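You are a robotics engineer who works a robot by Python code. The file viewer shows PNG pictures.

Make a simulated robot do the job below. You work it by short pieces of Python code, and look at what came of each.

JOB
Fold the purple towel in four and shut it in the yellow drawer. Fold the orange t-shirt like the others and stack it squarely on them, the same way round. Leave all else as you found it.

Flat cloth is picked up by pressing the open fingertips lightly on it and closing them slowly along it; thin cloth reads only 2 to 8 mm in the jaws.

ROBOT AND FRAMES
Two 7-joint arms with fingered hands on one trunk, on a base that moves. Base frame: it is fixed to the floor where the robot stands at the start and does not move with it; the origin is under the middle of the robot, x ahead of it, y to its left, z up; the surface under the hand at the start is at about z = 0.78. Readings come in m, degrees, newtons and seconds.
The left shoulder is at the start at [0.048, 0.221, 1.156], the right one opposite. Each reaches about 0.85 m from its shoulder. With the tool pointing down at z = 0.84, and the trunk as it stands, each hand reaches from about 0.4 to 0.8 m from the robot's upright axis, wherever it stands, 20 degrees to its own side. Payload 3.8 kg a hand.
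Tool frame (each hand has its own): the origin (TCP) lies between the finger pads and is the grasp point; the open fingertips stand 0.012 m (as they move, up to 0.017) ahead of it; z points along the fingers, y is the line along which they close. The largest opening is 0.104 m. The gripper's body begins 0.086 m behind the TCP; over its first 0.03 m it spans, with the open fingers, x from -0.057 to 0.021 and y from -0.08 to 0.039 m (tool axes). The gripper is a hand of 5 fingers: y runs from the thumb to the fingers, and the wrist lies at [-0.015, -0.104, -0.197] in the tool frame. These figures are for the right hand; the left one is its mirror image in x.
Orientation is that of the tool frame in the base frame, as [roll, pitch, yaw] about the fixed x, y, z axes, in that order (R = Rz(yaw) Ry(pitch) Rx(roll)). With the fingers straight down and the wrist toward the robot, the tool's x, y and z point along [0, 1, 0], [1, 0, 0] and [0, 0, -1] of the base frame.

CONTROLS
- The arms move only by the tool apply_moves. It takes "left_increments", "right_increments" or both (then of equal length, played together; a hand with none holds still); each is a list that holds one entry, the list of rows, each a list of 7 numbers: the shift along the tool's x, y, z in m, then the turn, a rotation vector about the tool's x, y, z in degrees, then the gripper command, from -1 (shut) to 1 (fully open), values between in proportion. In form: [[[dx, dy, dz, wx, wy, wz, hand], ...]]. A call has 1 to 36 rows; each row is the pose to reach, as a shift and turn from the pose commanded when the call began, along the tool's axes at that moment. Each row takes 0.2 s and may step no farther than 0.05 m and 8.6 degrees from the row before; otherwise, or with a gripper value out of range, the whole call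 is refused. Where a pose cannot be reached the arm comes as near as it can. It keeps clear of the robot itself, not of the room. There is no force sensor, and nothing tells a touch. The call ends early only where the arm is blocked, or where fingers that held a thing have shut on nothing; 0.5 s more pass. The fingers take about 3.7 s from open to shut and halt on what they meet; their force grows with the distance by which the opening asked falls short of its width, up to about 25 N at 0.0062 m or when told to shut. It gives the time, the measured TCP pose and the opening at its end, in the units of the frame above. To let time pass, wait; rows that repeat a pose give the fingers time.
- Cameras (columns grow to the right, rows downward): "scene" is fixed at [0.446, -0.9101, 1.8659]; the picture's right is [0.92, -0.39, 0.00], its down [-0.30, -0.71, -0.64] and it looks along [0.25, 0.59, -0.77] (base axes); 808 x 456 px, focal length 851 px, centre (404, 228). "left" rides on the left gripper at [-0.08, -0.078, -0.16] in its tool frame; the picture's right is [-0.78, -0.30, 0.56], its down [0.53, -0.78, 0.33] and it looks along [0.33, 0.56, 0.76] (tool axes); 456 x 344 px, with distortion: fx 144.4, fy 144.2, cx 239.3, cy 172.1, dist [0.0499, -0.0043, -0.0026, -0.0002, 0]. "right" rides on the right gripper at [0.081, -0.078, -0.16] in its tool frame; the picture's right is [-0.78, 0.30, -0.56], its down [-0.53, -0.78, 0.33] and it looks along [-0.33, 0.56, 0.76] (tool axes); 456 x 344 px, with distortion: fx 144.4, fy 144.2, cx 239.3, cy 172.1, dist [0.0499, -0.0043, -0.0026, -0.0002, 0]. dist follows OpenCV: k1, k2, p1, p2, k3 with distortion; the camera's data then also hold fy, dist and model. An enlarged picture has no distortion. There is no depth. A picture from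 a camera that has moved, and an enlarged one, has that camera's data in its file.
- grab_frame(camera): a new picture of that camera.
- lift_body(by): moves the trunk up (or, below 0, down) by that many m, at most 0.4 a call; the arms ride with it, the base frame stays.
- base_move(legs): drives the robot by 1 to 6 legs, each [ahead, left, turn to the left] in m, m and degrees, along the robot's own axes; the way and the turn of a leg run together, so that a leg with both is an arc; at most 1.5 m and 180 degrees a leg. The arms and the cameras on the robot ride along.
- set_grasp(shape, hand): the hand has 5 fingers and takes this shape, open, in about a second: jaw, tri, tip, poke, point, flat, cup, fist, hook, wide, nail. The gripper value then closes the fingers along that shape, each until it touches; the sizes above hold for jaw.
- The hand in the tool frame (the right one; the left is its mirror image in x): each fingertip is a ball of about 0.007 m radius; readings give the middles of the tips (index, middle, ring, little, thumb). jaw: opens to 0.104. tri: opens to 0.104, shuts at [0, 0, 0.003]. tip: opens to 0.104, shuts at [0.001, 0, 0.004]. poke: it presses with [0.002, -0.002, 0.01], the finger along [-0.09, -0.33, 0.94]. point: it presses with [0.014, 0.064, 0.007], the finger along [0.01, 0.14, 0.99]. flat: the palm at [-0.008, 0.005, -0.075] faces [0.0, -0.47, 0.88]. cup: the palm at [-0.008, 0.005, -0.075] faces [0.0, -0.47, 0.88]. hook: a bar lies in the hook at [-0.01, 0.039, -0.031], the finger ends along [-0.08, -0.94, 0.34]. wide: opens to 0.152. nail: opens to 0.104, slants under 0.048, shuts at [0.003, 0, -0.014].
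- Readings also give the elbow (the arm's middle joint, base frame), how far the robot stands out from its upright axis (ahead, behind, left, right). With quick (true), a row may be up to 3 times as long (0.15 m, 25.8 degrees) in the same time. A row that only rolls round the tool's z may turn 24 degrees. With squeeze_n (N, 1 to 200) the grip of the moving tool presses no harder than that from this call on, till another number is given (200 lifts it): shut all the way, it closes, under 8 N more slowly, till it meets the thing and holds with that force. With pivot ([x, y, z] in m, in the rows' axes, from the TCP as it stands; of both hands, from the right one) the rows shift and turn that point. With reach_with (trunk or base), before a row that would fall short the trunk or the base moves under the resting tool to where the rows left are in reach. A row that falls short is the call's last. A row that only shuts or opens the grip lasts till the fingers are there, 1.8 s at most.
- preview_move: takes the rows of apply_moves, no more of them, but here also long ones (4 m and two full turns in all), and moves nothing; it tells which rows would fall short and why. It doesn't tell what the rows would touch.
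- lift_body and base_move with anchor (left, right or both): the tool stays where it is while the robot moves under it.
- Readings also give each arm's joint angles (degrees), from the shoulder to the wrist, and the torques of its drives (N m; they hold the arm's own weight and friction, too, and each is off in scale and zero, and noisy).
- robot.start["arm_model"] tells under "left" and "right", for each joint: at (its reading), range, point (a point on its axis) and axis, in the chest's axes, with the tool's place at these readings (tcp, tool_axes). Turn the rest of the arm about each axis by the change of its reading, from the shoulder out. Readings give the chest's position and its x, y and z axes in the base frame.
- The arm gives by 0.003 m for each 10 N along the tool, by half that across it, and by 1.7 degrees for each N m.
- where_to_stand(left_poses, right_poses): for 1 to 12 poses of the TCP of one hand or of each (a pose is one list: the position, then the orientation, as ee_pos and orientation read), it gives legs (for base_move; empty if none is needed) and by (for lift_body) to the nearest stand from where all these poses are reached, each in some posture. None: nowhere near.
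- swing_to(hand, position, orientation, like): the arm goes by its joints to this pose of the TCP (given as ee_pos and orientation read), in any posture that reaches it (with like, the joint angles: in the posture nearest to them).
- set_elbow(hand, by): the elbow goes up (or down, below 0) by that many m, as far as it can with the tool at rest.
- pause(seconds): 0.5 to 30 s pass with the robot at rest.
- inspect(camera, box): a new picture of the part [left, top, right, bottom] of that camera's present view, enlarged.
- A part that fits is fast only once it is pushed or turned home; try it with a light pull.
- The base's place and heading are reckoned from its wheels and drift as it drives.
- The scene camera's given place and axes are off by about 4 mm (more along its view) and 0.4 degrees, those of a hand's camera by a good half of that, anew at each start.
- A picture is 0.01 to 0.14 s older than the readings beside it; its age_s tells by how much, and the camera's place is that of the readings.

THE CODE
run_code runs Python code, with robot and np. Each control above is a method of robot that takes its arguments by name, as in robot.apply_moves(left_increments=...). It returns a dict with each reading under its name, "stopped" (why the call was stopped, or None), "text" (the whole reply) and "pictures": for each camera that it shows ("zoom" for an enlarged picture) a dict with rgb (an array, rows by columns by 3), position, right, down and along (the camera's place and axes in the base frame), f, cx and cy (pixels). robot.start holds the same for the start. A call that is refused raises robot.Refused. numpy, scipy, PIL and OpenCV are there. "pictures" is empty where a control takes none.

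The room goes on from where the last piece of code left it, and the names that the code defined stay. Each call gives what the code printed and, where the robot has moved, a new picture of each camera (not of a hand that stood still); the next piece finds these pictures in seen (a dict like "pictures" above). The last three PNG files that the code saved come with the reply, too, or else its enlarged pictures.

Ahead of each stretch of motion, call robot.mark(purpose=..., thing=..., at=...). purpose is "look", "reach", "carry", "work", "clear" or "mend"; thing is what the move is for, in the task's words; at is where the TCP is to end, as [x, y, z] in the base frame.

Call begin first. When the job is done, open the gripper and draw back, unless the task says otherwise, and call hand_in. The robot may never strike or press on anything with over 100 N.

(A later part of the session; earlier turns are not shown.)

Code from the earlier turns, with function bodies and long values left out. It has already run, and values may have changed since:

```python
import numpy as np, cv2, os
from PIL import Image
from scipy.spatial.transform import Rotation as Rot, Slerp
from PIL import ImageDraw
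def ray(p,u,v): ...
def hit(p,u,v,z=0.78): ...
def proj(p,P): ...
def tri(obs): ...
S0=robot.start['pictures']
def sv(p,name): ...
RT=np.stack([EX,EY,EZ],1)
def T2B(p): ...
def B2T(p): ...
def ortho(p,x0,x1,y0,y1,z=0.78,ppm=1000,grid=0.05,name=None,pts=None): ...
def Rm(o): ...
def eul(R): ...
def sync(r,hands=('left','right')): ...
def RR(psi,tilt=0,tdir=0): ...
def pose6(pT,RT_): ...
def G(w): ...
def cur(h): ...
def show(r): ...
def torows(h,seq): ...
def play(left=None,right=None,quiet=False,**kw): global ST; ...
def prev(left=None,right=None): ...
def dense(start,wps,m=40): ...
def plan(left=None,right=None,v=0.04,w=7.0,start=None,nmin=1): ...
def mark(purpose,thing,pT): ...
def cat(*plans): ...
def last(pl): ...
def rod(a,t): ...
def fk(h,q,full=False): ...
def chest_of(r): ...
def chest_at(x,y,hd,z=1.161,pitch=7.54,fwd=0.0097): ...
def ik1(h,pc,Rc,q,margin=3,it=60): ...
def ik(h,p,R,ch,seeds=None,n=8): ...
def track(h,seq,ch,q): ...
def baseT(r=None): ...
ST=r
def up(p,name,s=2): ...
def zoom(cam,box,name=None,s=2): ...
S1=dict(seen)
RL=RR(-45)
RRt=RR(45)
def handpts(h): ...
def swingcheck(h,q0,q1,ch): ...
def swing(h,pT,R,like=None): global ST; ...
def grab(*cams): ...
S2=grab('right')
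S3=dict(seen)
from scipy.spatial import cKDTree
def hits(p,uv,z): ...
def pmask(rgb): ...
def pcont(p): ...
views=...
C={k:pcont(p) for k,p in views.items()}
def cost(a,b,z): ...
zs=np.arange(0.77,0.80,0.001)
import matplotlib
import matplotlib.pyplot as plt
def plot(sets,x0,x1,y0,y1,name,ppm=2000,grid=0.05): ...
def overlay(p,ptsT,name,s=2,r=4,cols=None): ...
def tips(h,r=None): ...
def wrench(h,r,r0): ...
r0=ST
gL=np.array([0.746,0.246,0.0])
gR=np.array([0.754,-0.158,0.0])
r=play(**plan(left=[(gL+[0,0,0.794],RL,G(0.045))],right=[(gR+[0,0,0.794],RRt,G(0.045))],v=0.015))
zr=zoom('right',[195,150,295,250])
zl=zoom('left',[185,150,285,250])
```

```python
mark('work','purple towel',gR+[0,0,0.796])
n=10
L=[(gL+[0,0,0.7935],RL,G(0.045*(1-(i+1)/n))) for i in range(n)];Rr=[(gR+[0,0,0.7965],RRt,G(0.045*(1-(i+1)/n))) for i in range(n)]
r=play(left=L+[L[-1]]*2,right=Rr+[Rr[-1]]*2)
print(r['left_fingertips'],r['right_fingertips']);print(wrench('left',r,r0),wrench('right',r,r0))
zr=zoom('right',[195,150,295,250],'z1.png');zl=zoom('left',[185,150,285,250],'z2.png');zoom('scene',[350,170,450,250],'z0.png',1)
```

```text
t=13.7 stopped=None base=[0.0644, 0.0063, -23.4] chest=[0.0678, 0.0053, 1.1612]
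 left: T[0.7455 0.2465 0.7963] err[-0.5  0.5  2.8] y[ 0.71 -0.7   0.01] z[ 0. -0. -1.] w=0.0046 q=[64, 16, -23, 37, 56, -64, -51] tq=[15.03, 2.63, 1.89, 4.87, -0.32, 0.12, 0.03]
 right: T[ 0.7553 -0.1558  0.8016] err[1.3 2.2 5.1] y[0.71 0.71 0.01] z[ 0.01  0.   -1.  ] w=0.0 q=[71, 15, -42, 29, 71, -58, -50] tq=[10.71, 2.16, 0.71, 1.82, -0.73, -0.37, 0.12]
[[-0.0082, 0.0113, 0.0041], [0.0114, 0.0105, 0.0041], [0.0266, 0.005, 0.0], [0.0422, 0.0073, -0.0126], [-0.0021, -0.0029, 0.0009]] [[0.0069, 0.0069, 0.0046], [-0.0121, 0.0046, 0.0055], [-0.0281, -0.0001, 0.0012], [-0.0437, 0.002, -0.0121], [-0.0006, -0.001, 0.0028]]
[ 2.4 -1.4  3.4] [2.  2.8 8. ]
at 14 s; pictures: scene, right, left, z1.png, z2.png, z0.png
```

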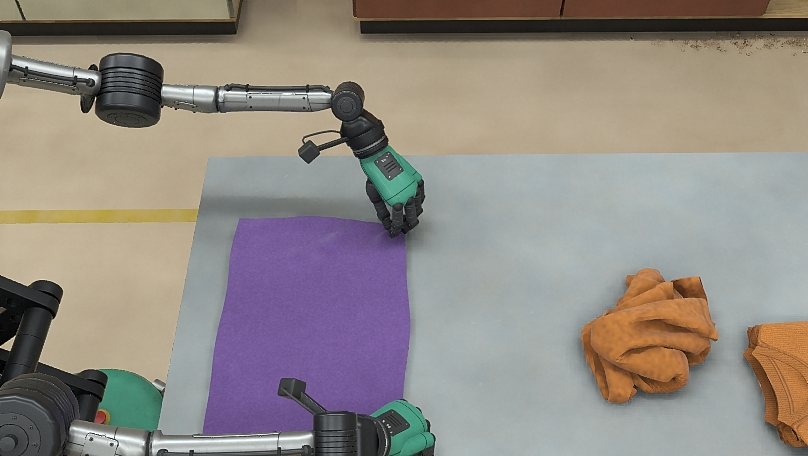

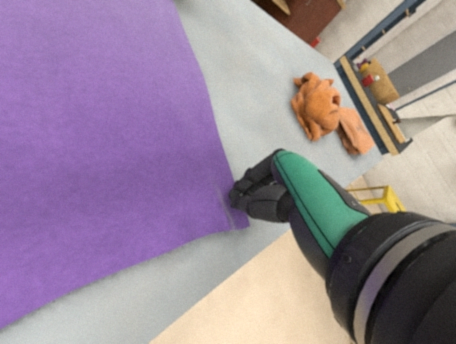

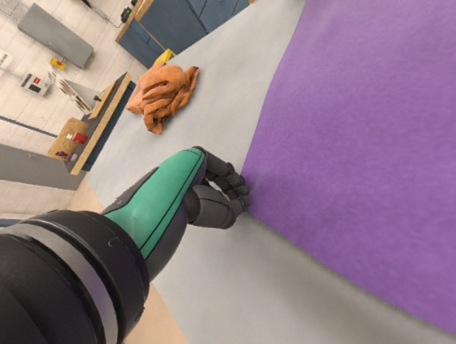

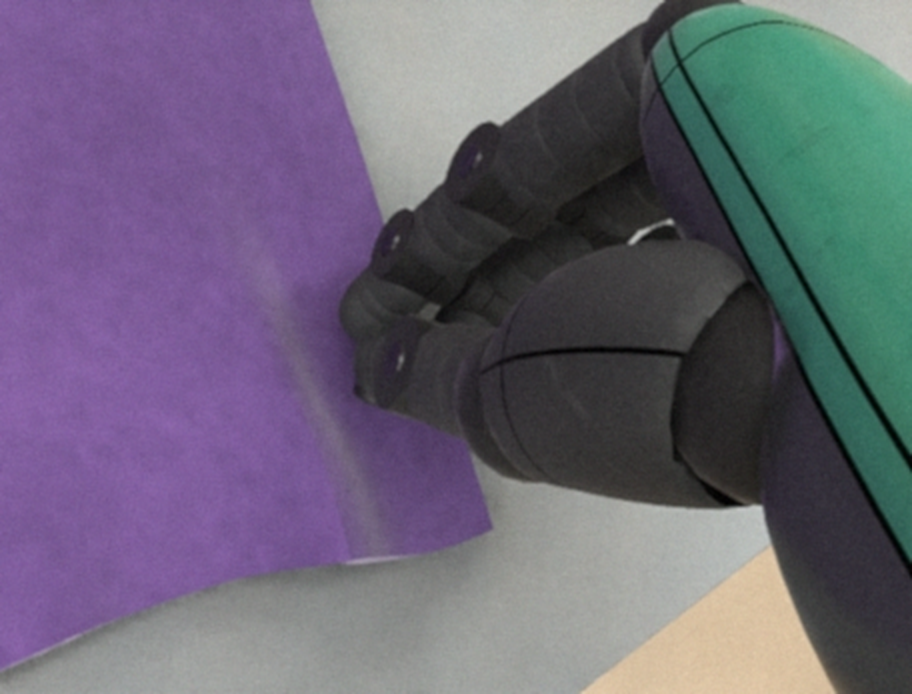

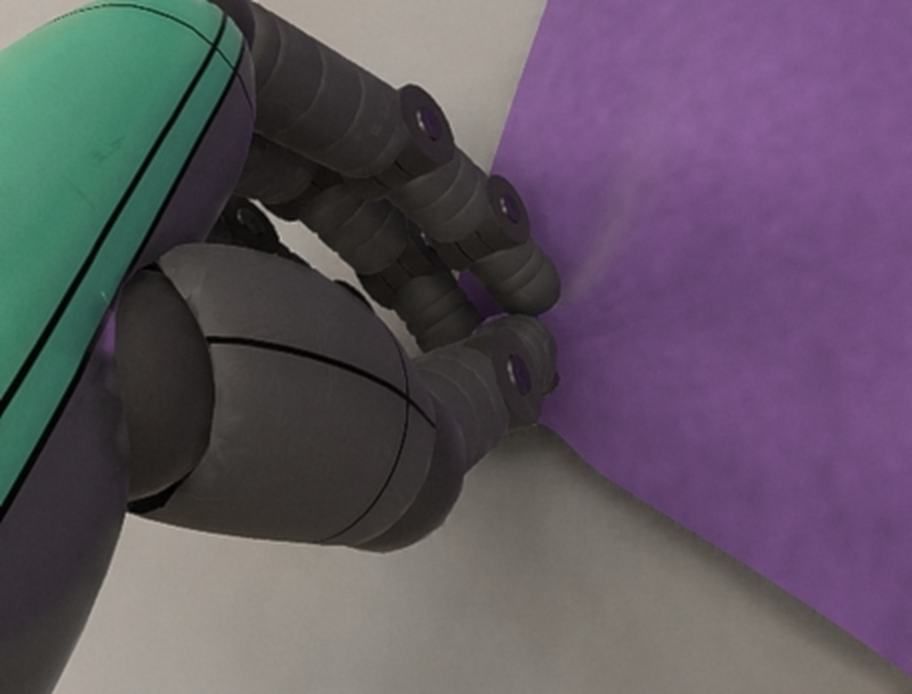

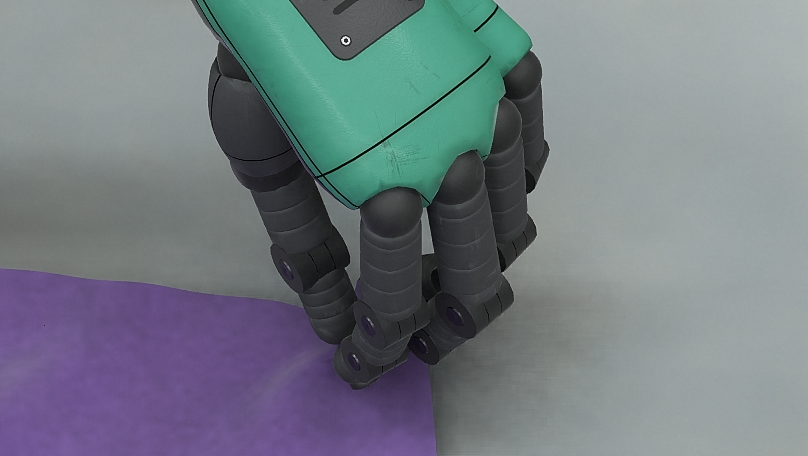

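```python
S4=dict(seen)
ortho(S4['right'],0.44,0.86,-0.26,0.32,z=0.788,ppm=1500,name='z0.png',pts=tips('right'));ortho(S4['left'],0.44,0.86,-0.26,0.32,z=0.785,ppm=1500,name='z1.png',pts=tips('left'));ortho(S4['scene'],0.44,0.86,-0.26,0.32,z=0.783,ppm=1500,name='z2.png')
Image.fromarray(np.hstack([np.array(Image.open(f'z{i}.png')) for i in range(3)])).save('a.png')
for i in range(3): os.remove(f'z{i}.png')
print(B2T(hit(zr,492/2,528/2,0.788)))
```

```text
[ 0.77250434 -0.19778615  0.788     ]
at 14 s; pictures: a.png
```

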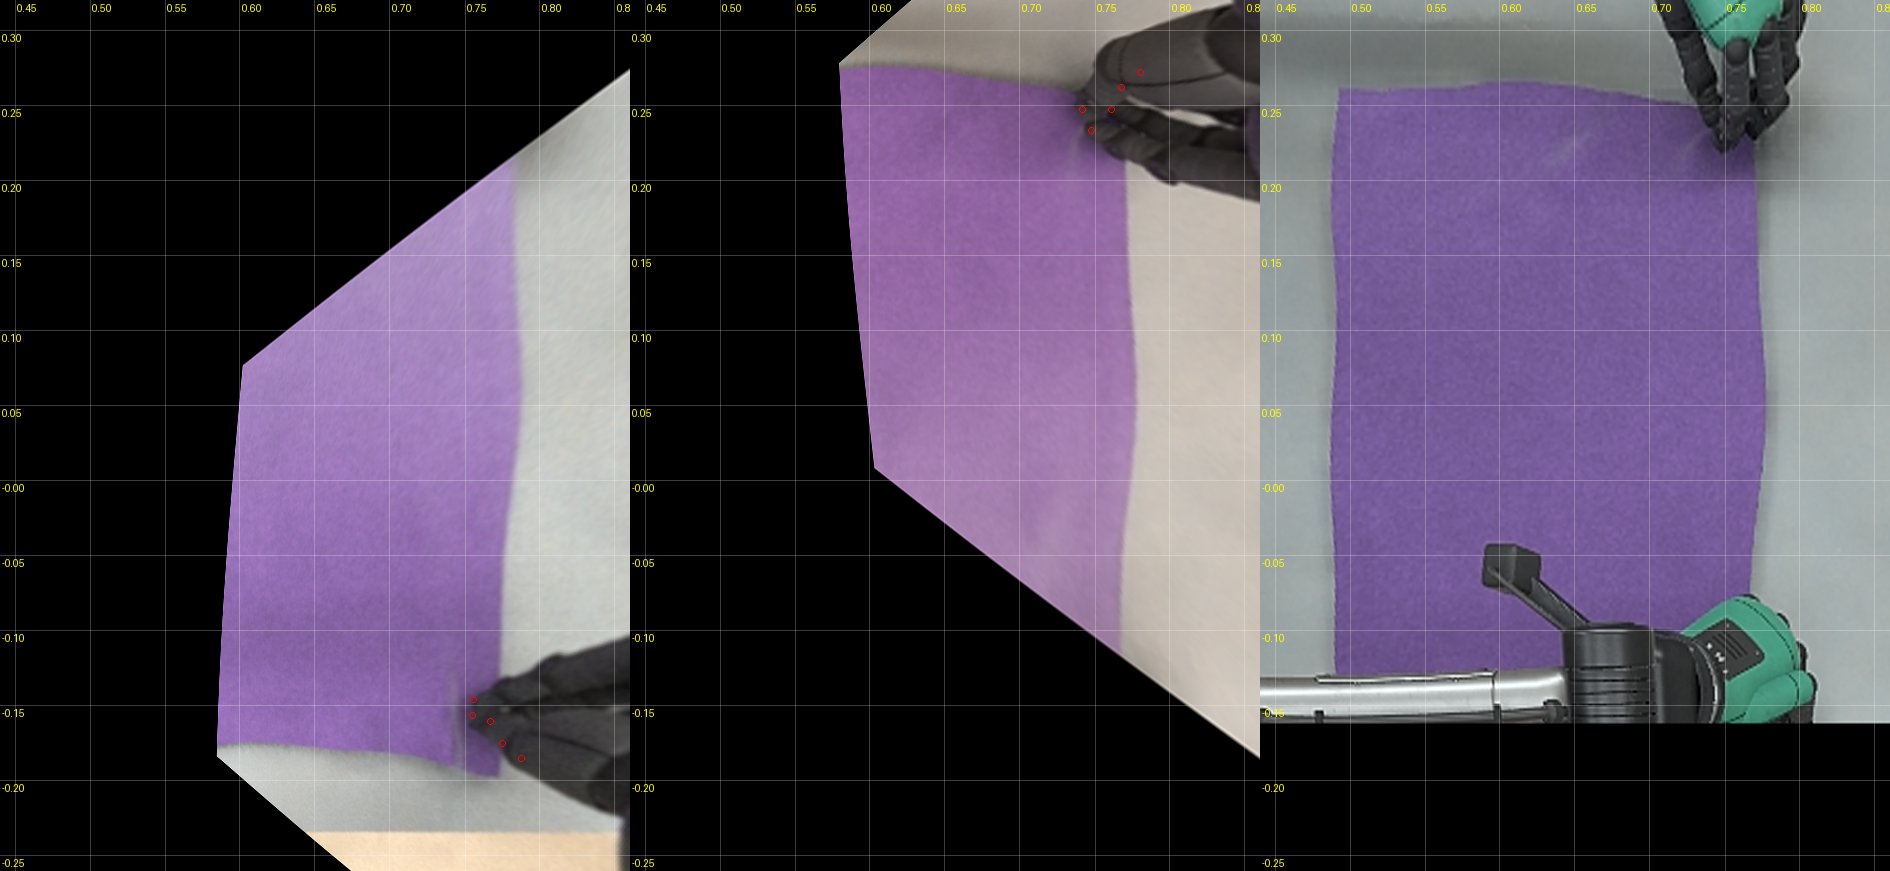

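```python
def thumbdown(R,deg): return R@Rot.from_euler('x',-deg,degrees=True).as_matrix()
RRt=thumbdown(RR(40),1.5);print((RRt@np.array([0,-0.03,0]))[2])
gR=np.array([0.737,-0.150,0.0])
mark('mend','purple towel',gR+[0,0,0.798])
p0,R0=cur('right')
seq=[(p0+[0,0,0.012],R0,-1),(p0+[-0.003,0.002,0.02],R0,G(0.02))]
for u,w in zip(np.linspace(0.2,1,7),np.linspace(0.03,0.062,7)):
    seq.append((np.r_[(p0+(gR-p0)*u)[:2],0.817],Slerp([0,1],Rot.from_matrix([R0,RRt]))(u).as_matrix(),G(min(0.062,w+0.015))))
seq+=[(gR+[0,0,z],RRt,G(0.062)) for z in(0.812,0.806,0.801,0.798)]
r=play(right=seq);print(r['right_fingertips'],wrench('right',r,r0))
zr=zoom('right',[180,140,295,260]);overlay(zr,tips('right'),'z1.png')
```

```text
-0.0007853084492361945
t=16.8 stopped=None base=[0.0644, 0.0063, -23.4] chest=[0.0675, 0.005, 1.1612]
 left: T[0.7452 0.2463 0.7968] err[-0.8  0.3  3.3] y[ 0.71 -0.7   0.01] z[ 0.01 -0.   -1.  ] w=0.0027 q=[64, 16, -23, 37, 56, -64, -51] tq=[14.96, 2.06, 1.74, 4.72, -0.28, 0.32, 0.04]
 right: T[ 0.7371 -0.1497  0.801 ] err[0.1 0.3 3. ] y[0.76 0.64 0.03] z[ 0.03  0.02 -1.  ] w=0.0623 q=[64, 24, -46, 50, 68, -55, -33] tq=[11.68, 2.08, 3.04, 4.56, 0.07, 0.43, 0.19]
[[0.0058, 0.0379, 0.0033], [-0.0112, 0.0381, 0.0041], [-0.0281, 0.0389, 0.0], [-0.0417, 0.0413, -0.0116], [0.0, -0.0405, 0.003]] [-2.1  0.3  5.7]
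at 17 s; pictures: scene, right, z1.png
```

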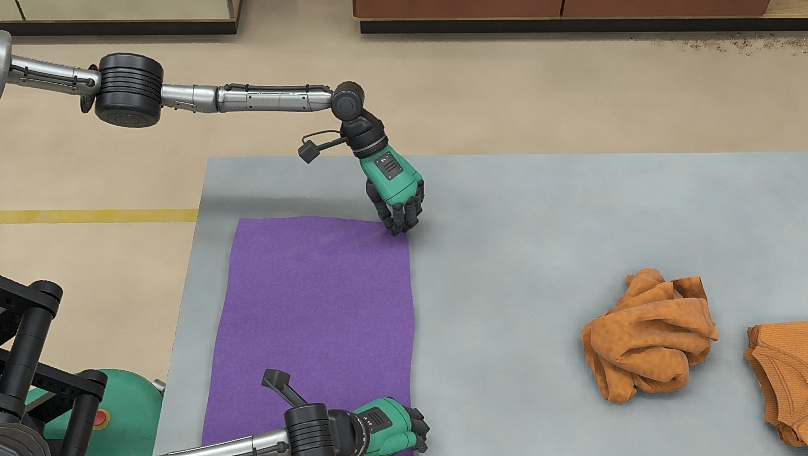

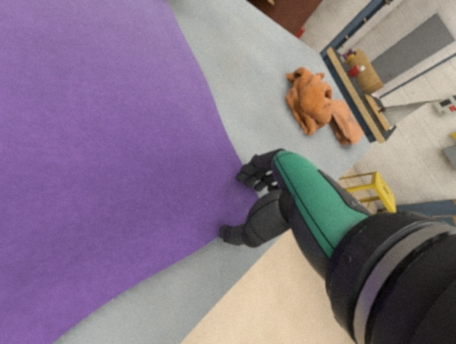

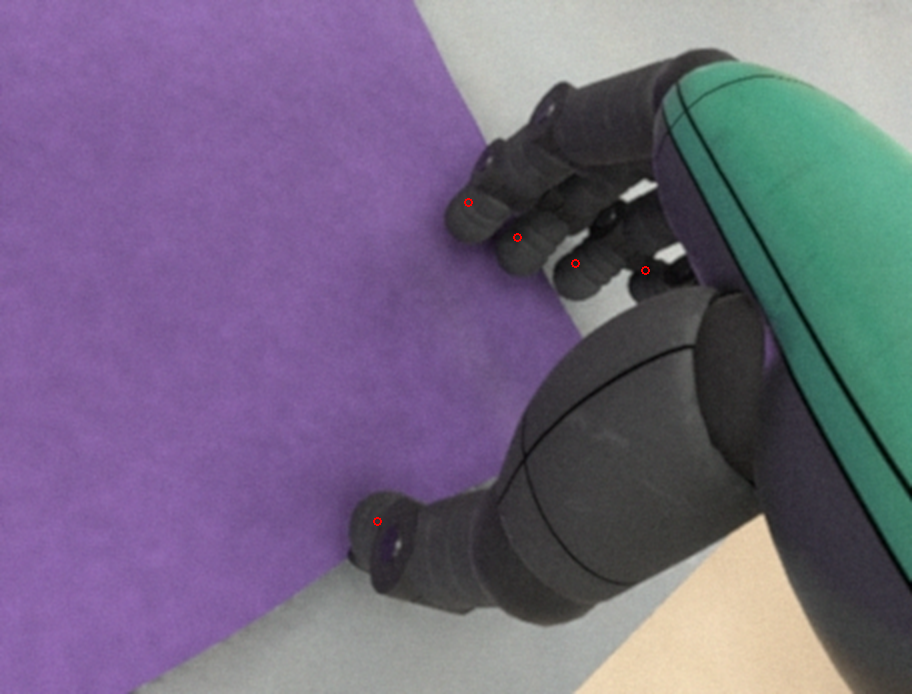

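```python
n=14
Rr=[(gR+[0,0,0.798],thumbdown(RR(40),1.5+1.5*(i+1)/n),G(0.062*(1-(i+1)/n))) for i in range(n)]
r=play(right=Rr+[Rr[-1]]*2)
print(r['left_fingertips'],r['right_fingertips']);print(wrench('right',r,r0))
zr=zoom('right',[195,150,295,250],'z1.png');zl=zoom('left',[185,150,285,250],'z2.png')
```

```text
t=20.5 stopped=None base=[0.0644, 0.0063, -23.4] chest=[0.0678, 0.0049, 1.1611]
 left: T[0.7454 0.2462 0.7969] err[-0.6  0.2  3.4] y[ 0.71 -0.7   0.01] z[ 0.01 -0.   -1.  ] w=0.0023 q=[64, 16, -23, 37, 56, -64, -51] tq=[14.93, 2.54, 1.82, 4.54, -0.34, 0.44, 0.01]
 right: T[ 0.7369 -0.1494  0.8005] err[-0.1  0.6  2.5] y[0.76 0.64 0.06] z[ 0.04  0.04 -1.  ] w=0.0103 q=[62, 24, -45, 51, 69, -54, -33] tq=[11.82, 2.51, 3.02, 3.91, 0.0, -0.05, 0.17]
[[-0.0026, 0.0121, 0.0053], [0.0112, 0.0081, 0.0044], [0.027, 0.0037, 0.0003], [0.0432, 0.005, -0.012], [-0.0003, -0.0019, 0.0011]] [[0.0068, 0.0153, 0.0047], [-0.0113, 0.0131, 0.0032], [-0.0276, 0.0091, 0.0006], [-0.0431, 0.0115, -0.0121], [0.0031, -0.0015, -0.0002]]
[0.4 1.5 4.7]
at 21 s; pictures: scene, right, z1.png, z2.png
```

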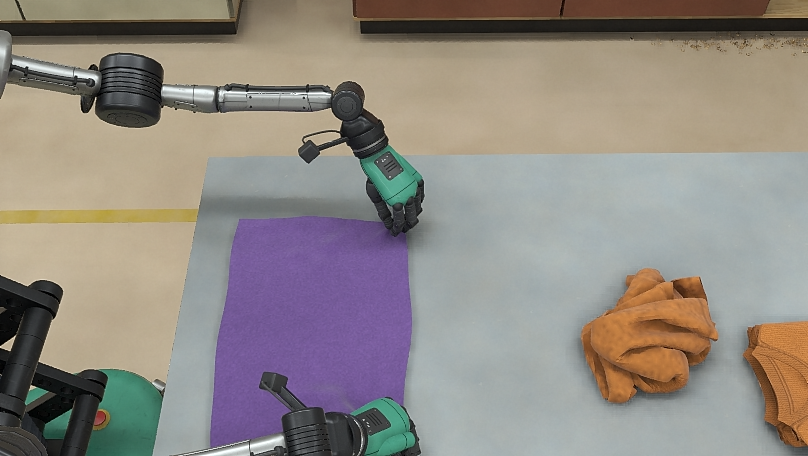

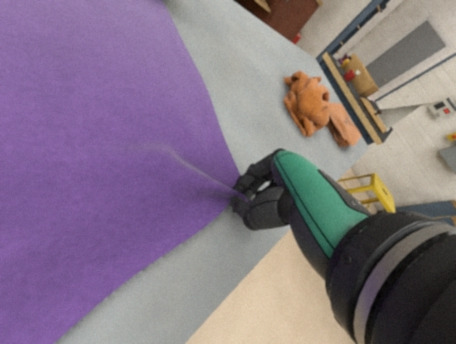

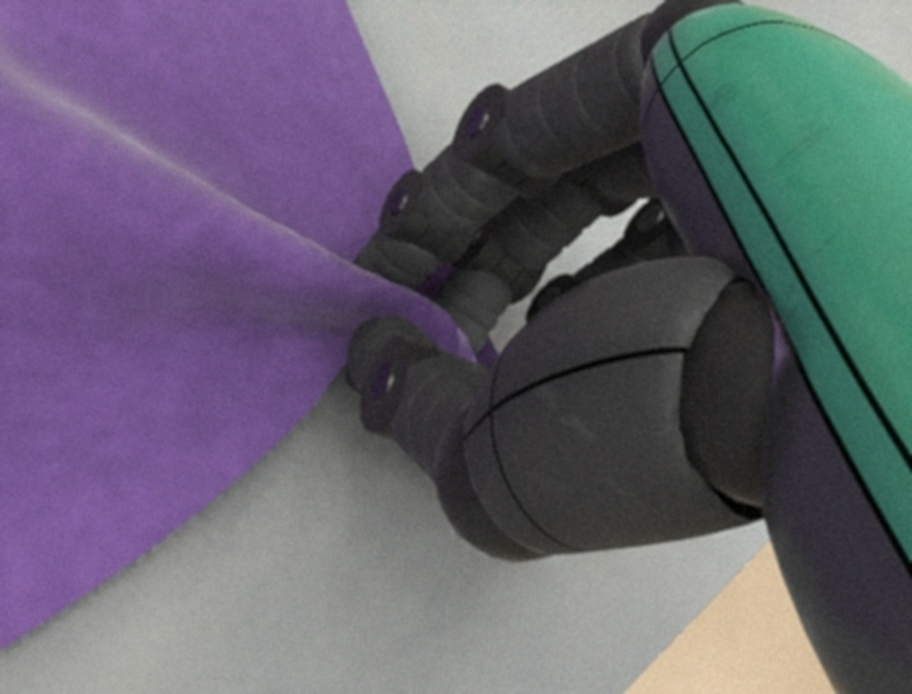

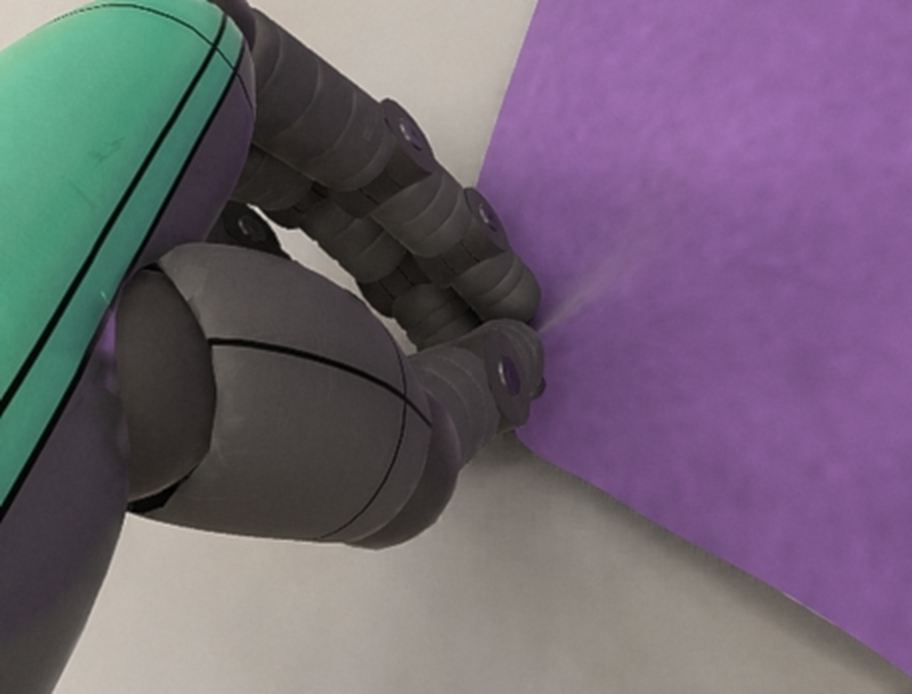

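```python
RL=thumbdown(RR(-40),1.5);gL=np.array([0.733,0.232,0.0])
mark('mend','purple towel',gL+[0,0,0.794])
p0,R0=cur('left')
seq=[(p0+[0,0,0.003],R0,G(0.012)),(p0+[0,0,0.010],R0,G(0.02)),(p0+[-0.001,-0.001,0.018],R0,G(0.03))]
for u,w in zip(np.linspace(0.2,1,6),np.linspace(0.03,0.062,6)):
    seq.append((np.r_[(p0+(gL-p0)*u)[:2],0.814],Slerp([0,1],Rot.from_matrix([R0,RL]))(u).as_matrix(),G(min(0.062,w+0.015))))
seq+=[(gL+[0,0,z],RL,G(0.062)) for z in(0.808,0.802,0.797,0.7935)]
r=play(left=seq);print(r['left_fingertips'],wrench('left',r,r0))
zl=zoom('left',[180,140,295,260]);overlay(zl,tips('left'),'z1.png')
```

```text
t=24.3 stopped=None base=[0.0644, 0.0063, -23.4] chest=[0.0679, 0.0053, 1.1612]
 left: T[0.7324 0.2324 0.796 ] err[-0.6  0.4  2.5] y[ 0.76 -0.64  0.03] z[ 0.03 -0.01 -1.  ] w=0.06 q=[55, 19, -23, 52, 52, -63, -39] tq=[14.74, 2.03, 2.78, 5.69, 0.24, 0.53, 0.12]
 right: T[ 0.7369 -0.1487  0.8005] err[-0.1  1.3  2.5] y[0.76 0.64 0.06] z[ 0.04  0.04 -1.  ] w=0.0087 q=[62, 24, -45, 51, 69, -54, -33] tq=[11.77, 2.75, 2.95, 3.54, -0.33, 0.18, 0.18]
[[-0.0057, 0.0374, 0.0035], [0.0113, 0.0385, 0.0043], [0.0267, 0.0375, 0.001], [0.0431, 0.0415, -0.0121], [0.0008, -0.0391, 0.0023]] [0.1 0.6 3.5]
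at 24 s; pictures: scene, left, z1.png
```

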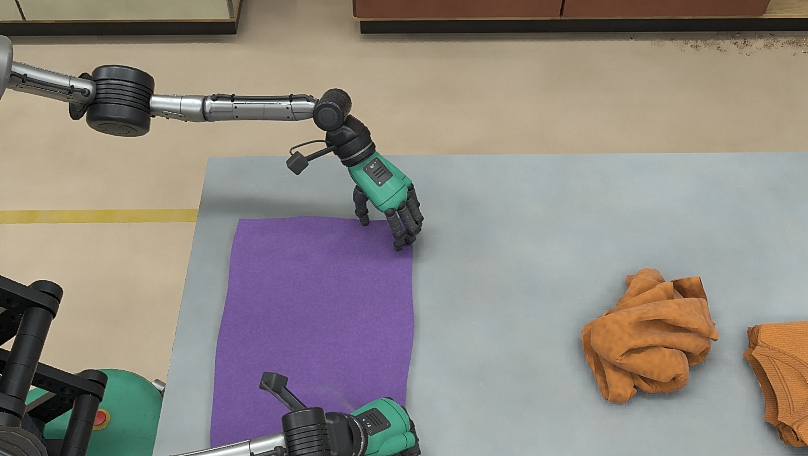

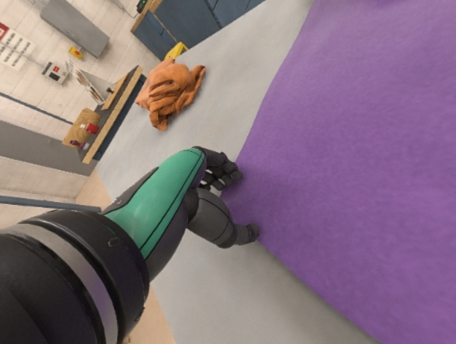

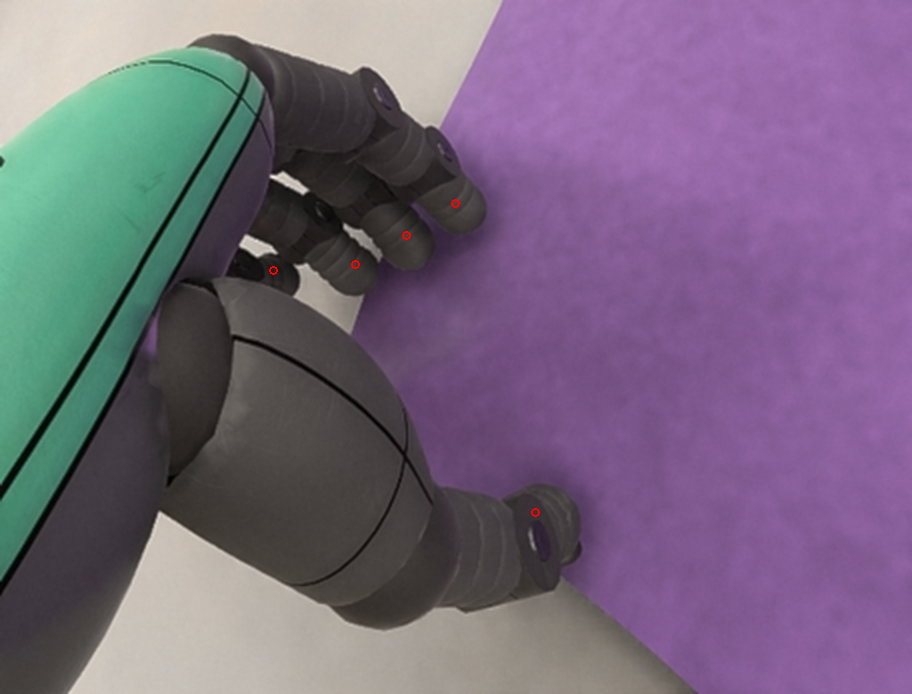

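```python
n=14
L=[(gL+[0,0,0.7935],thumbdown(RR(-40),1.5+1.5*(i+1)/n),G(0.060*(1-(i+1)/n))) for i in range(n)]
r=play(left=L+[L[-1]]*2)
print(r['left_fingertips'])
if r['left_gripper_width']>0.005:
    mark('work','purple towel',[0.715,0.23,0.86])
    r=play(**plan(left=[(np.array([0.715,0.230,0.86]),RR(-45,3,0),-1)],right=[(np.array([0.719,-0.148,0.864]),RR(45,3,0),-1)],v=0.02))
zr=zoom('right',[175,130,315,270],'z1.png');zl=zoom('left',[165,130,305,270],'z2.png');zoom('scene',[330,130,470,270],'z0.png',1)
```

```text
t=28.0 stopped=None base=[0.0644, 0.0063, -23.4] chest=[0.068, 0.0051, 1.1611]
 left: T[0.732  0.2318 0.7957] err[-1.  -0.2  2.2] y[ 0.76 -0.64  0.05] z[ 0.04 -0.03 -1.  ] w=0.0091 q=[54, 19, -22, 53, 53, -62, -40] tq=[15.11, 3.11, 3.05, 5.27, -0.17, 0.5, 0.04]
 right: T[ 0.7369 -0.1487  0.8006] err[-0.1  1.3  2.6] y[0.76 0.64 0.06] z[ 0.04  0.04 -1.  ] w=0.0084 q=[62, 24, -45, 51, 69, -54, -33] tq=[11.68, 2.79, 2.83, 3.27, -0.41, 0.25, 0.14]
[[-0.008, 0.0132, 0.0043], [0.0112, 0.0126, 0.0041], [0.0279, 0.0086, 0.0011], [0.0431, 0.0087, -0.0125], [-0.0022, -0.0038, -0.0003]]
t=29.6 stopped=None base=[0.0644, 0.0063, -23.4] chest=[0.0691, 0.0046, 1.1608]
 left: T[0.715  0.2304 0.86  ] err[-0.   0.4  0. ] y[ 0.71 -0.71  0.03] z[ 0.05  0.   -1.  ] w=0.0061 q=[54, 23, -22, 66, 54, -73, -36] tq=[17.2, 2.33, 4.27, 6.2, 0.12, 0.79, 0.11]
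 right: T[ 0.7191 -0.1474  0.8636] err[ 0.1  0.6 -0.4] y[0.7  0.71 0.04] z[ 0.05  0.   -1.  ] w=0.0057 q=[64, 30, -45, 65, 68, -63, -29] tq=[13.87, 2.14, 5.68, 4.9, 0.35, 0.65, 0.14]
at 30 s; pictures: scene, right, left, z1.png, z2.png, z0.png
```

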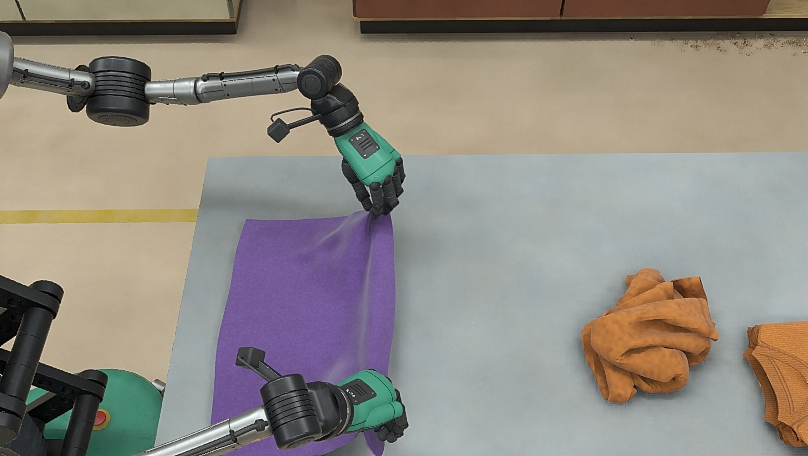

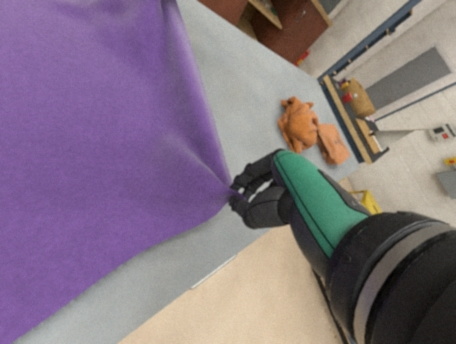

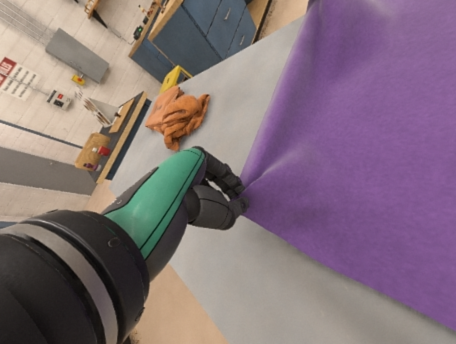

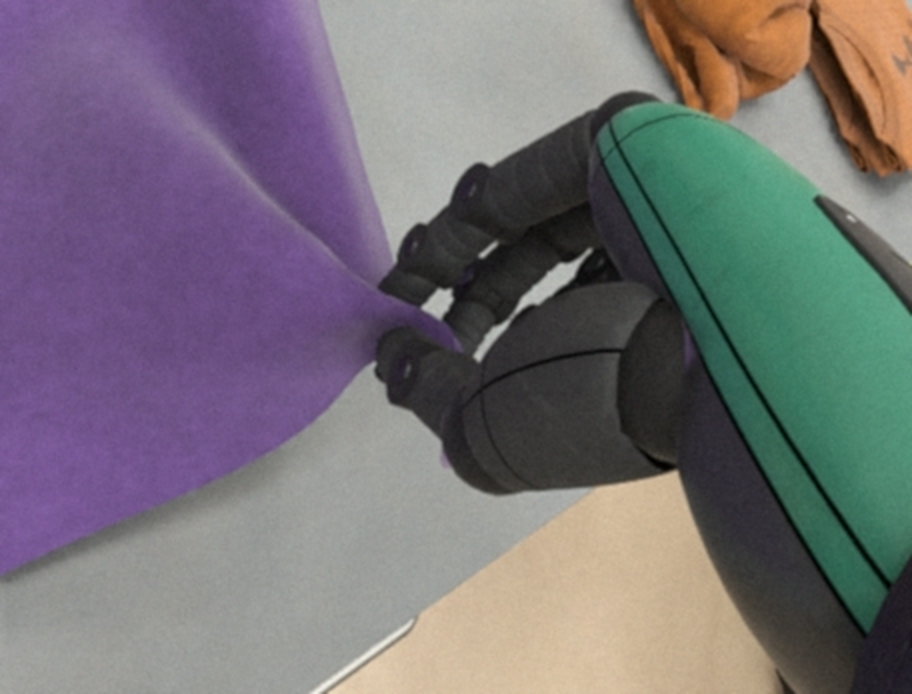

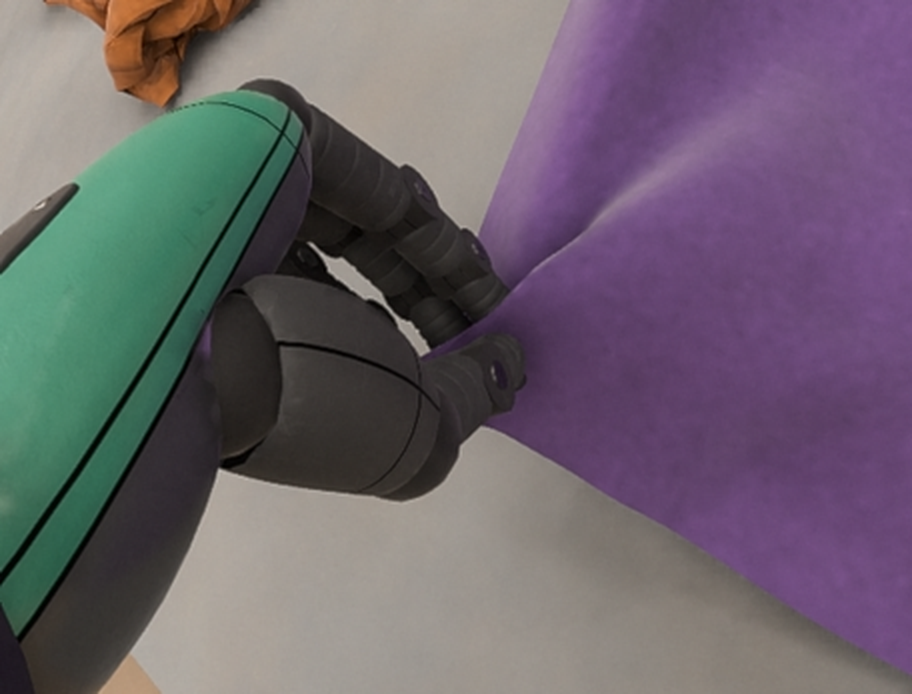

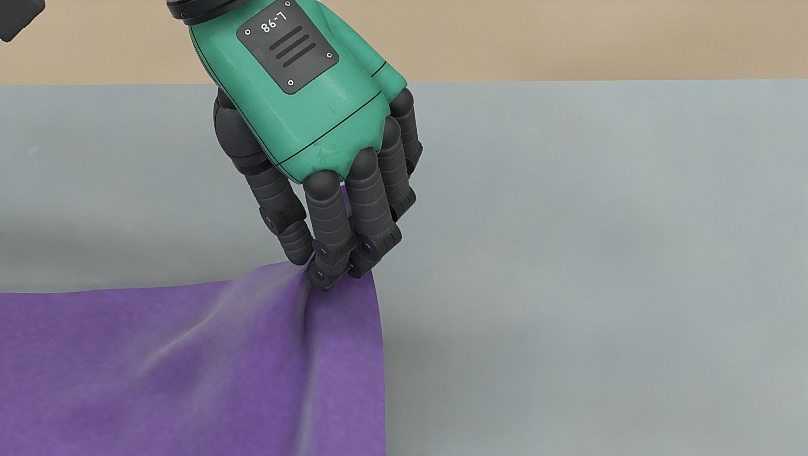

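```python
def trio(S,x0,x1,y0,y1,z=0.785,ppm=1500,name='a.png',cams=('right','left','scene'),pts=None,grid=0.05):
    ims=[]
    for c in cams:
        ortho(S[c],x0,x1,y0,y1,z=z,ppm=ppm,name='/tmp/t.png',pts=pts,grid=grid);ims.append(np.array(Image.open('/tmp/t.png')))
    Image.fromarray(np.hstack(ims)).save(name)
S5=dict(seen);trio(S5,0.44,0.80,-0.24,0.32,cams=('scene',))
def foldwps(h,Y,dz,dx):
    s=1 if h=='right' else -1
    return [(np.array([X+dx,Y,z+dz]),RR(s*45,t,0),-1) for X,z,t in((0.68,0.885,12),(0.635,0.89,25),(0.585,0.868,42),(0.54,0.825,55))]
pl=plan(left=foldwps('left',0.230,0,0),right=foldwps('right',-0.148,0.004,0.006),v=0.022,w=6)
print(len(pl['left']));prev(**pl)
for h in pl:
    p,R,_=pl[h][-1];print(h,(p+handpts(h)@R.T).round(3))
```

```text
12
every row is in reach
left fingertips at the last pose, as now bent (base frame): [[0.589, -0.014, 0.829], [0.598, -0.005, 0.836], [0.606, 0.008, 0.845], [0.606, 0.019, 0.861], [0.586, 0.002, 0.822]]
right fingertips at the last pose, as now bent (base frame): [[0.457, -0.338, 0.83], [0.454, -0.355, 0.84], [0.45, -0.37, 0.849], [0.443, -0.377, 0.864], [0.442, -0.349, 0.826]]
left [[0.524 0.272 0.785]
 [0.571 0.183 0.85 ]
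 [0.581 0.207 0.872]
 [0.571 0.22  0.89 ]
 [0.361 0.228 0.813]
 [0.337 0.214 0.814]
 [0.324 0.347 0.86 ]
 [0.43  0.319 0.893]
 [0.54  0.23  0.825]]
right [[ 0.53  -0.19   0.789]
 [ 0.577 -0.101  0.854]
 [ 0.587 -0.125  0.876]
 [ 0.577 -0.138  0.894]
 [ 0.367 -0.146  0.817]
 [ 0.343 -0.132  0.818]
 [ 0.33  -0.265  0.864]
 [ 0.436 -0.237  0.897]
 [ 0.546 -0.148  0.829]]
at 30 s; pictures: scene, t.png, a.png
```

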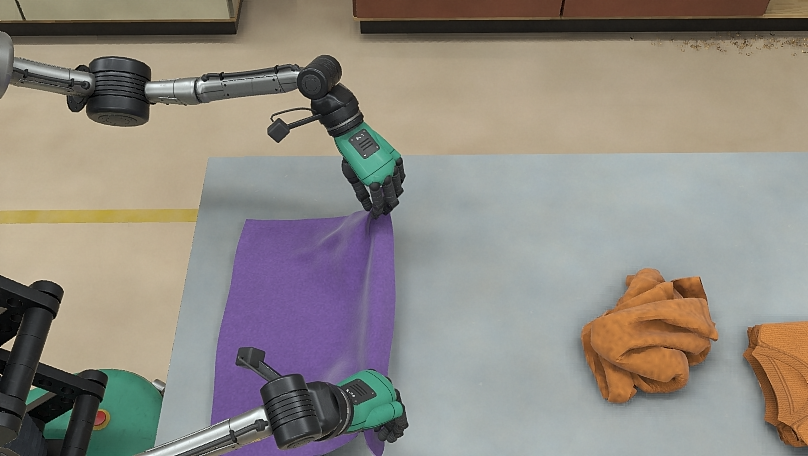

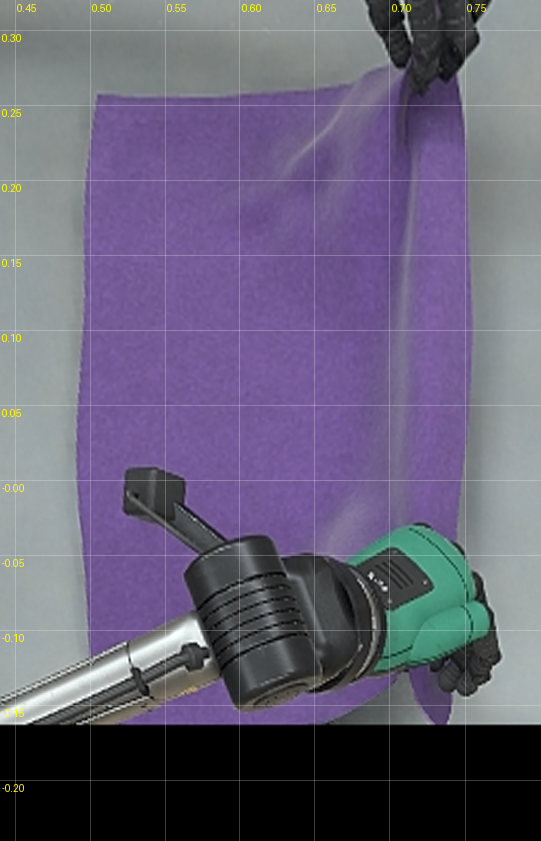

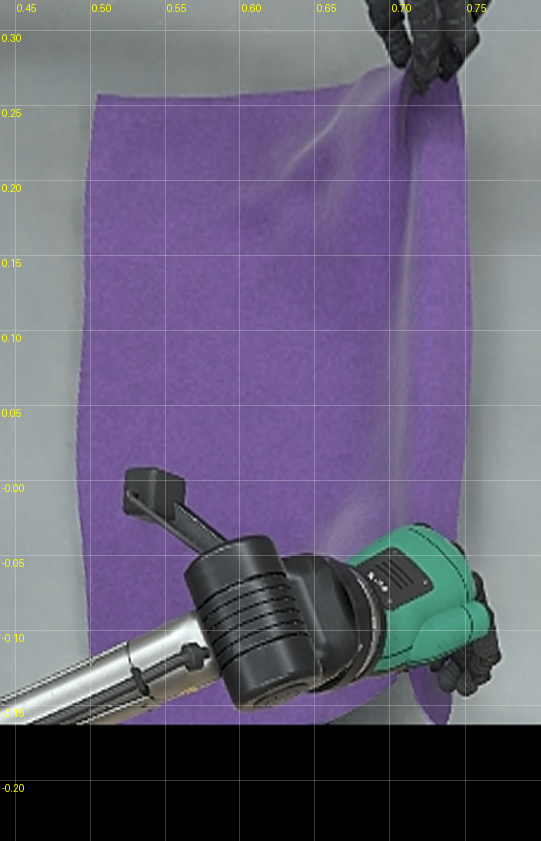

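```python
def orthoI(p,x0,x1,y0,y1,z=0.785,ppm=1000,grid=0.05,pts=None):
    I=Image.fromarray(ortho(p,x0,x1,y0,y1,z=z,ppm=ppm,grid=None));d=ImageDraw.Draw(I,'RGBA')
    if grid:
        for x in np.arange(np.ceil(x0/grid)*grid,x1,grid):
            u=(x-x0)*ppm;d.line([(u,0),(u,I.height)],fill=(255,255,255,50));d.text((u+2,2),f'{x:.2f}',fill=(255,255,0,255))
        for y in np.arange(np.ceil(y0/grid)*grid,y1,grid):
            v=(y1-y)*ppm;d.line([(0,v),(I.width,v)],fill=(255,255,255,50));d.text((2,v+2),f'{y:.2f}',fill=(255,255,0,255))
    if pts is not None:
        for q in pts:
            u=(q[0]-x0)*ppm;v=(y1-q[1])*ppm;d.ellipse([u-3,v-3,u+3,v+3],outline=(255,0,0,255))
    return I
def trio(S,x0,x1,y0,y1,z=0.785,ppm=1200,name='a.png',cams=('right','left','scene'),pts=None,grid=0.05):
    Image.fromarray(np.hstack([np.array(orthoI(S[c],x0,x1,y0,y1,z,ppm,grid,pts)) for c in cams])).save(name)
mark('work','purple towel',[0.546,-0.148,0.829])
r=play(**pl)
zoom('scene',[170,150,450,456],'z0.png',1.6)
```

```text
t=32.8 stopped=None base=[0.0644, 0.0063, -23.4] chest=[0.0687, 0.0049, 1.1607]
 left: T[0.5396 0.2301 0.8245] err[-0.4  0.1 -0.5] y[ 0.41 -0.71  0.58] z[ 0.82 -0.   -0.57] w=0.0053 q=[-16, 41, -9, 119, 40, -2, -44] tq=[4.69, 5.49, 4.57, 6.5, -0.17, 1.38, 0.14]
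 right: T[ 0.5453 -0.1476  0.8282] err[-0.7  0.4 -0.8] y[0.41 0.71 0.58] z[ 0.82 -0.   -0.57] w=0.0057 q=[-11, 40, -14, 119, -3, -4, -2] tq=[4.69, 4.05, 3.92, 7.91, -0.11, 0.92, 0.19]
at 33 s; pictures: scene, right, left, z0.png
```

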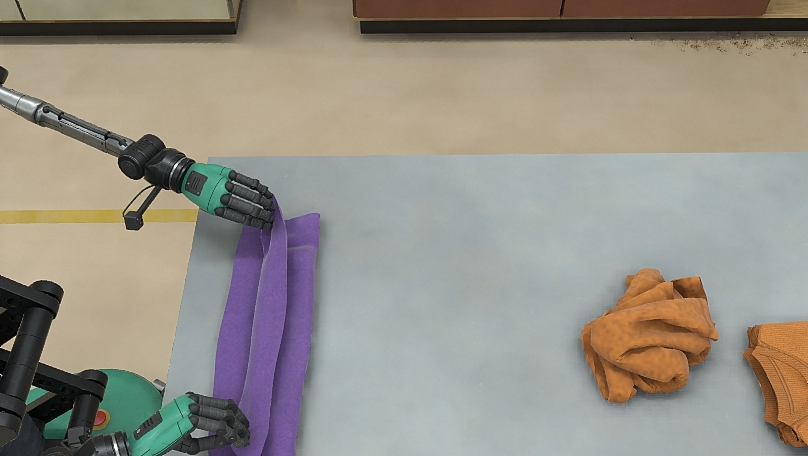

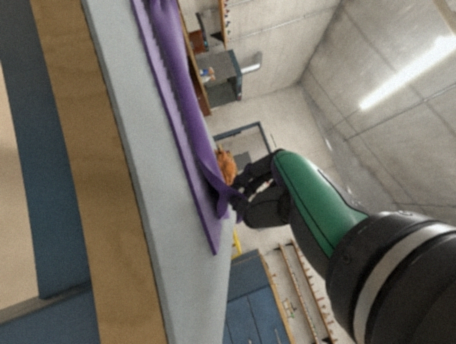

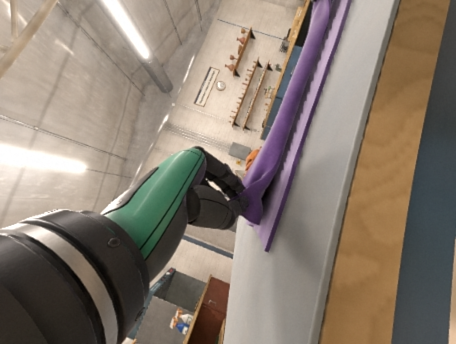

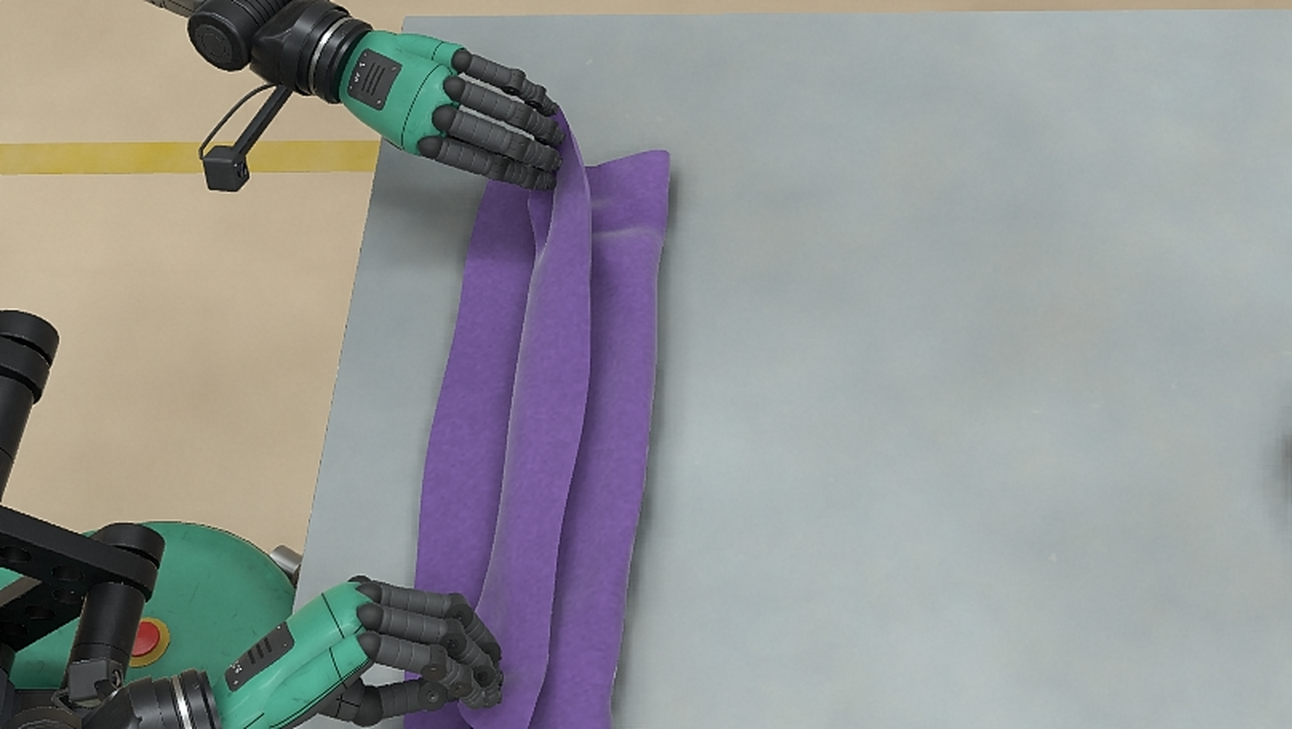

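```python
def relwps(h,Y,dz,dx):
    s=1 if h=='right' else -1
    A=[(np.array([0.535+dx,Y,0.83+dz]),RR(s*45,66,0),-1)]
    return A
pl=plan(left=relwps('left',0.231,0,0),right=relwps('right',-0.149,0.004,0.006),v=0.022,w=6)
for h,s in(('left',-1),('right',1)):
    p,R,_=pl[h][-1]
    for i in range(7): pl[h].append((p+np.array([0,-s*0.006,0.008])*(i+1)/7,R,G(0.005+0.006*(i+1))))
p2=plan(start=last(pl),v=0.03,**{h:[(pl[h][-1][0]+[-0.05,-s*0.025,0.004],pl[h][-1][1],G(0.05)),(pl[h][-1][0]+[-0.065,-s*0.04,0.04],RR(s*35,50,0),G(0.06)),(pl[h][-1][0]+[-0.03,-s*0.05,0.11],RR(s*15,15,0),G(0.065))] for h,s in(('left',-1),('right',1))})
pl=cat(pl,p2);prev(**pl)
for h in pl: print(h,min((p+handpts(h)[4:6]@R.T)[:,0].max() for p,R,_ in pl[h]),[((p+handpts(h)[4]@R.T)[[0,2]]).round(2).tolist() for p,R,_ in pl[h][::3]])
mark('clear','purple towel',pl['right'][-1][0])
r=play(**pl)
zoom('scene',[170,150,450,456],'z0.png',1.6)
```

```text
left hand would fall short: row 19, 20 (row 19: joint 4 at its end (1 is at the shoulder); short by 0.003 m and 2.0 degrees; another posture of the arm reaches the last pose; with reach_with the robot looks for a place from which the rows are in reach)
right hand would fall short: row 19, 20 (row 19: joint 4 at its end (1 is at the shoulder); short by 0.005 m and 2.0 degrees; another posture of the arm reaches the last pose; with reach_with the robot looks for a place from which the rows are in reach)
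left fingertips at the last pose, as now bent (base frame): [[0.587, 0.054, 0.947], [0.593, 0.067, 0.948], [0.598, 0.084, 0.951], [0.605, 0.097, 0.965], [0.574, 0.067, 0.948]]
right fingertips at the last pose, as now bent (base frame): [[0.406, -0.383, 0.95], [0.399, -0.402, 0.953], [0.391, -0.418, 0.955], [0.387, -0.43, 0.968], [0.39, -0.386, 0.952]]
left 0.2921641615920403 [[0.36, 0.81], [0.36, 0.79], [0.36, 0.79], [0.36, 0.79], [0.31, 0.8], [0.29, 0.89], [0.31, 0.96], [0.37, 1.05]]
right 0.2981641615920404 [[0.37, 0.81], [0.37, 0.79], [0.37, 0.79], [0.37, 0.8], [0.31, 0.81], [0.3, 0.89], [0.32, 0.97], [0.37, 1.05]]
t=37.2 stopped=None base=[0.0644, 0.0063, -23.4] chest=[0.0691, 0.0047, 1.1604]
 left: T[0.4789 0.2832 0.9033] err[-26.1  -3.8 -44.7] y[ 0.74 -0.44  0.5 ] z[ 0.57  0.03 -0.82] w=0.0608 q=[-25, 22, 18, 144, 39, -44, -26] tq=[1.5, 4.24, 2.95, 6.9, 0.05, 1.46, 0.05]
 right: T[ 0.4843 -0.2001  0.9058] err[-26.7   4.9 -46.2] y[0.74 0.45 0.5 ] z[ 0.57 -0.03 -0.82] w=0.0638 q=[-28, 50, 11, 144, 16, -34, 16] tq=[3.44, 4.32, 3.79, 6.74, -0.56, 1.07, 0.18]
at 37 s; pictures: scene, right, left, z0.png
```

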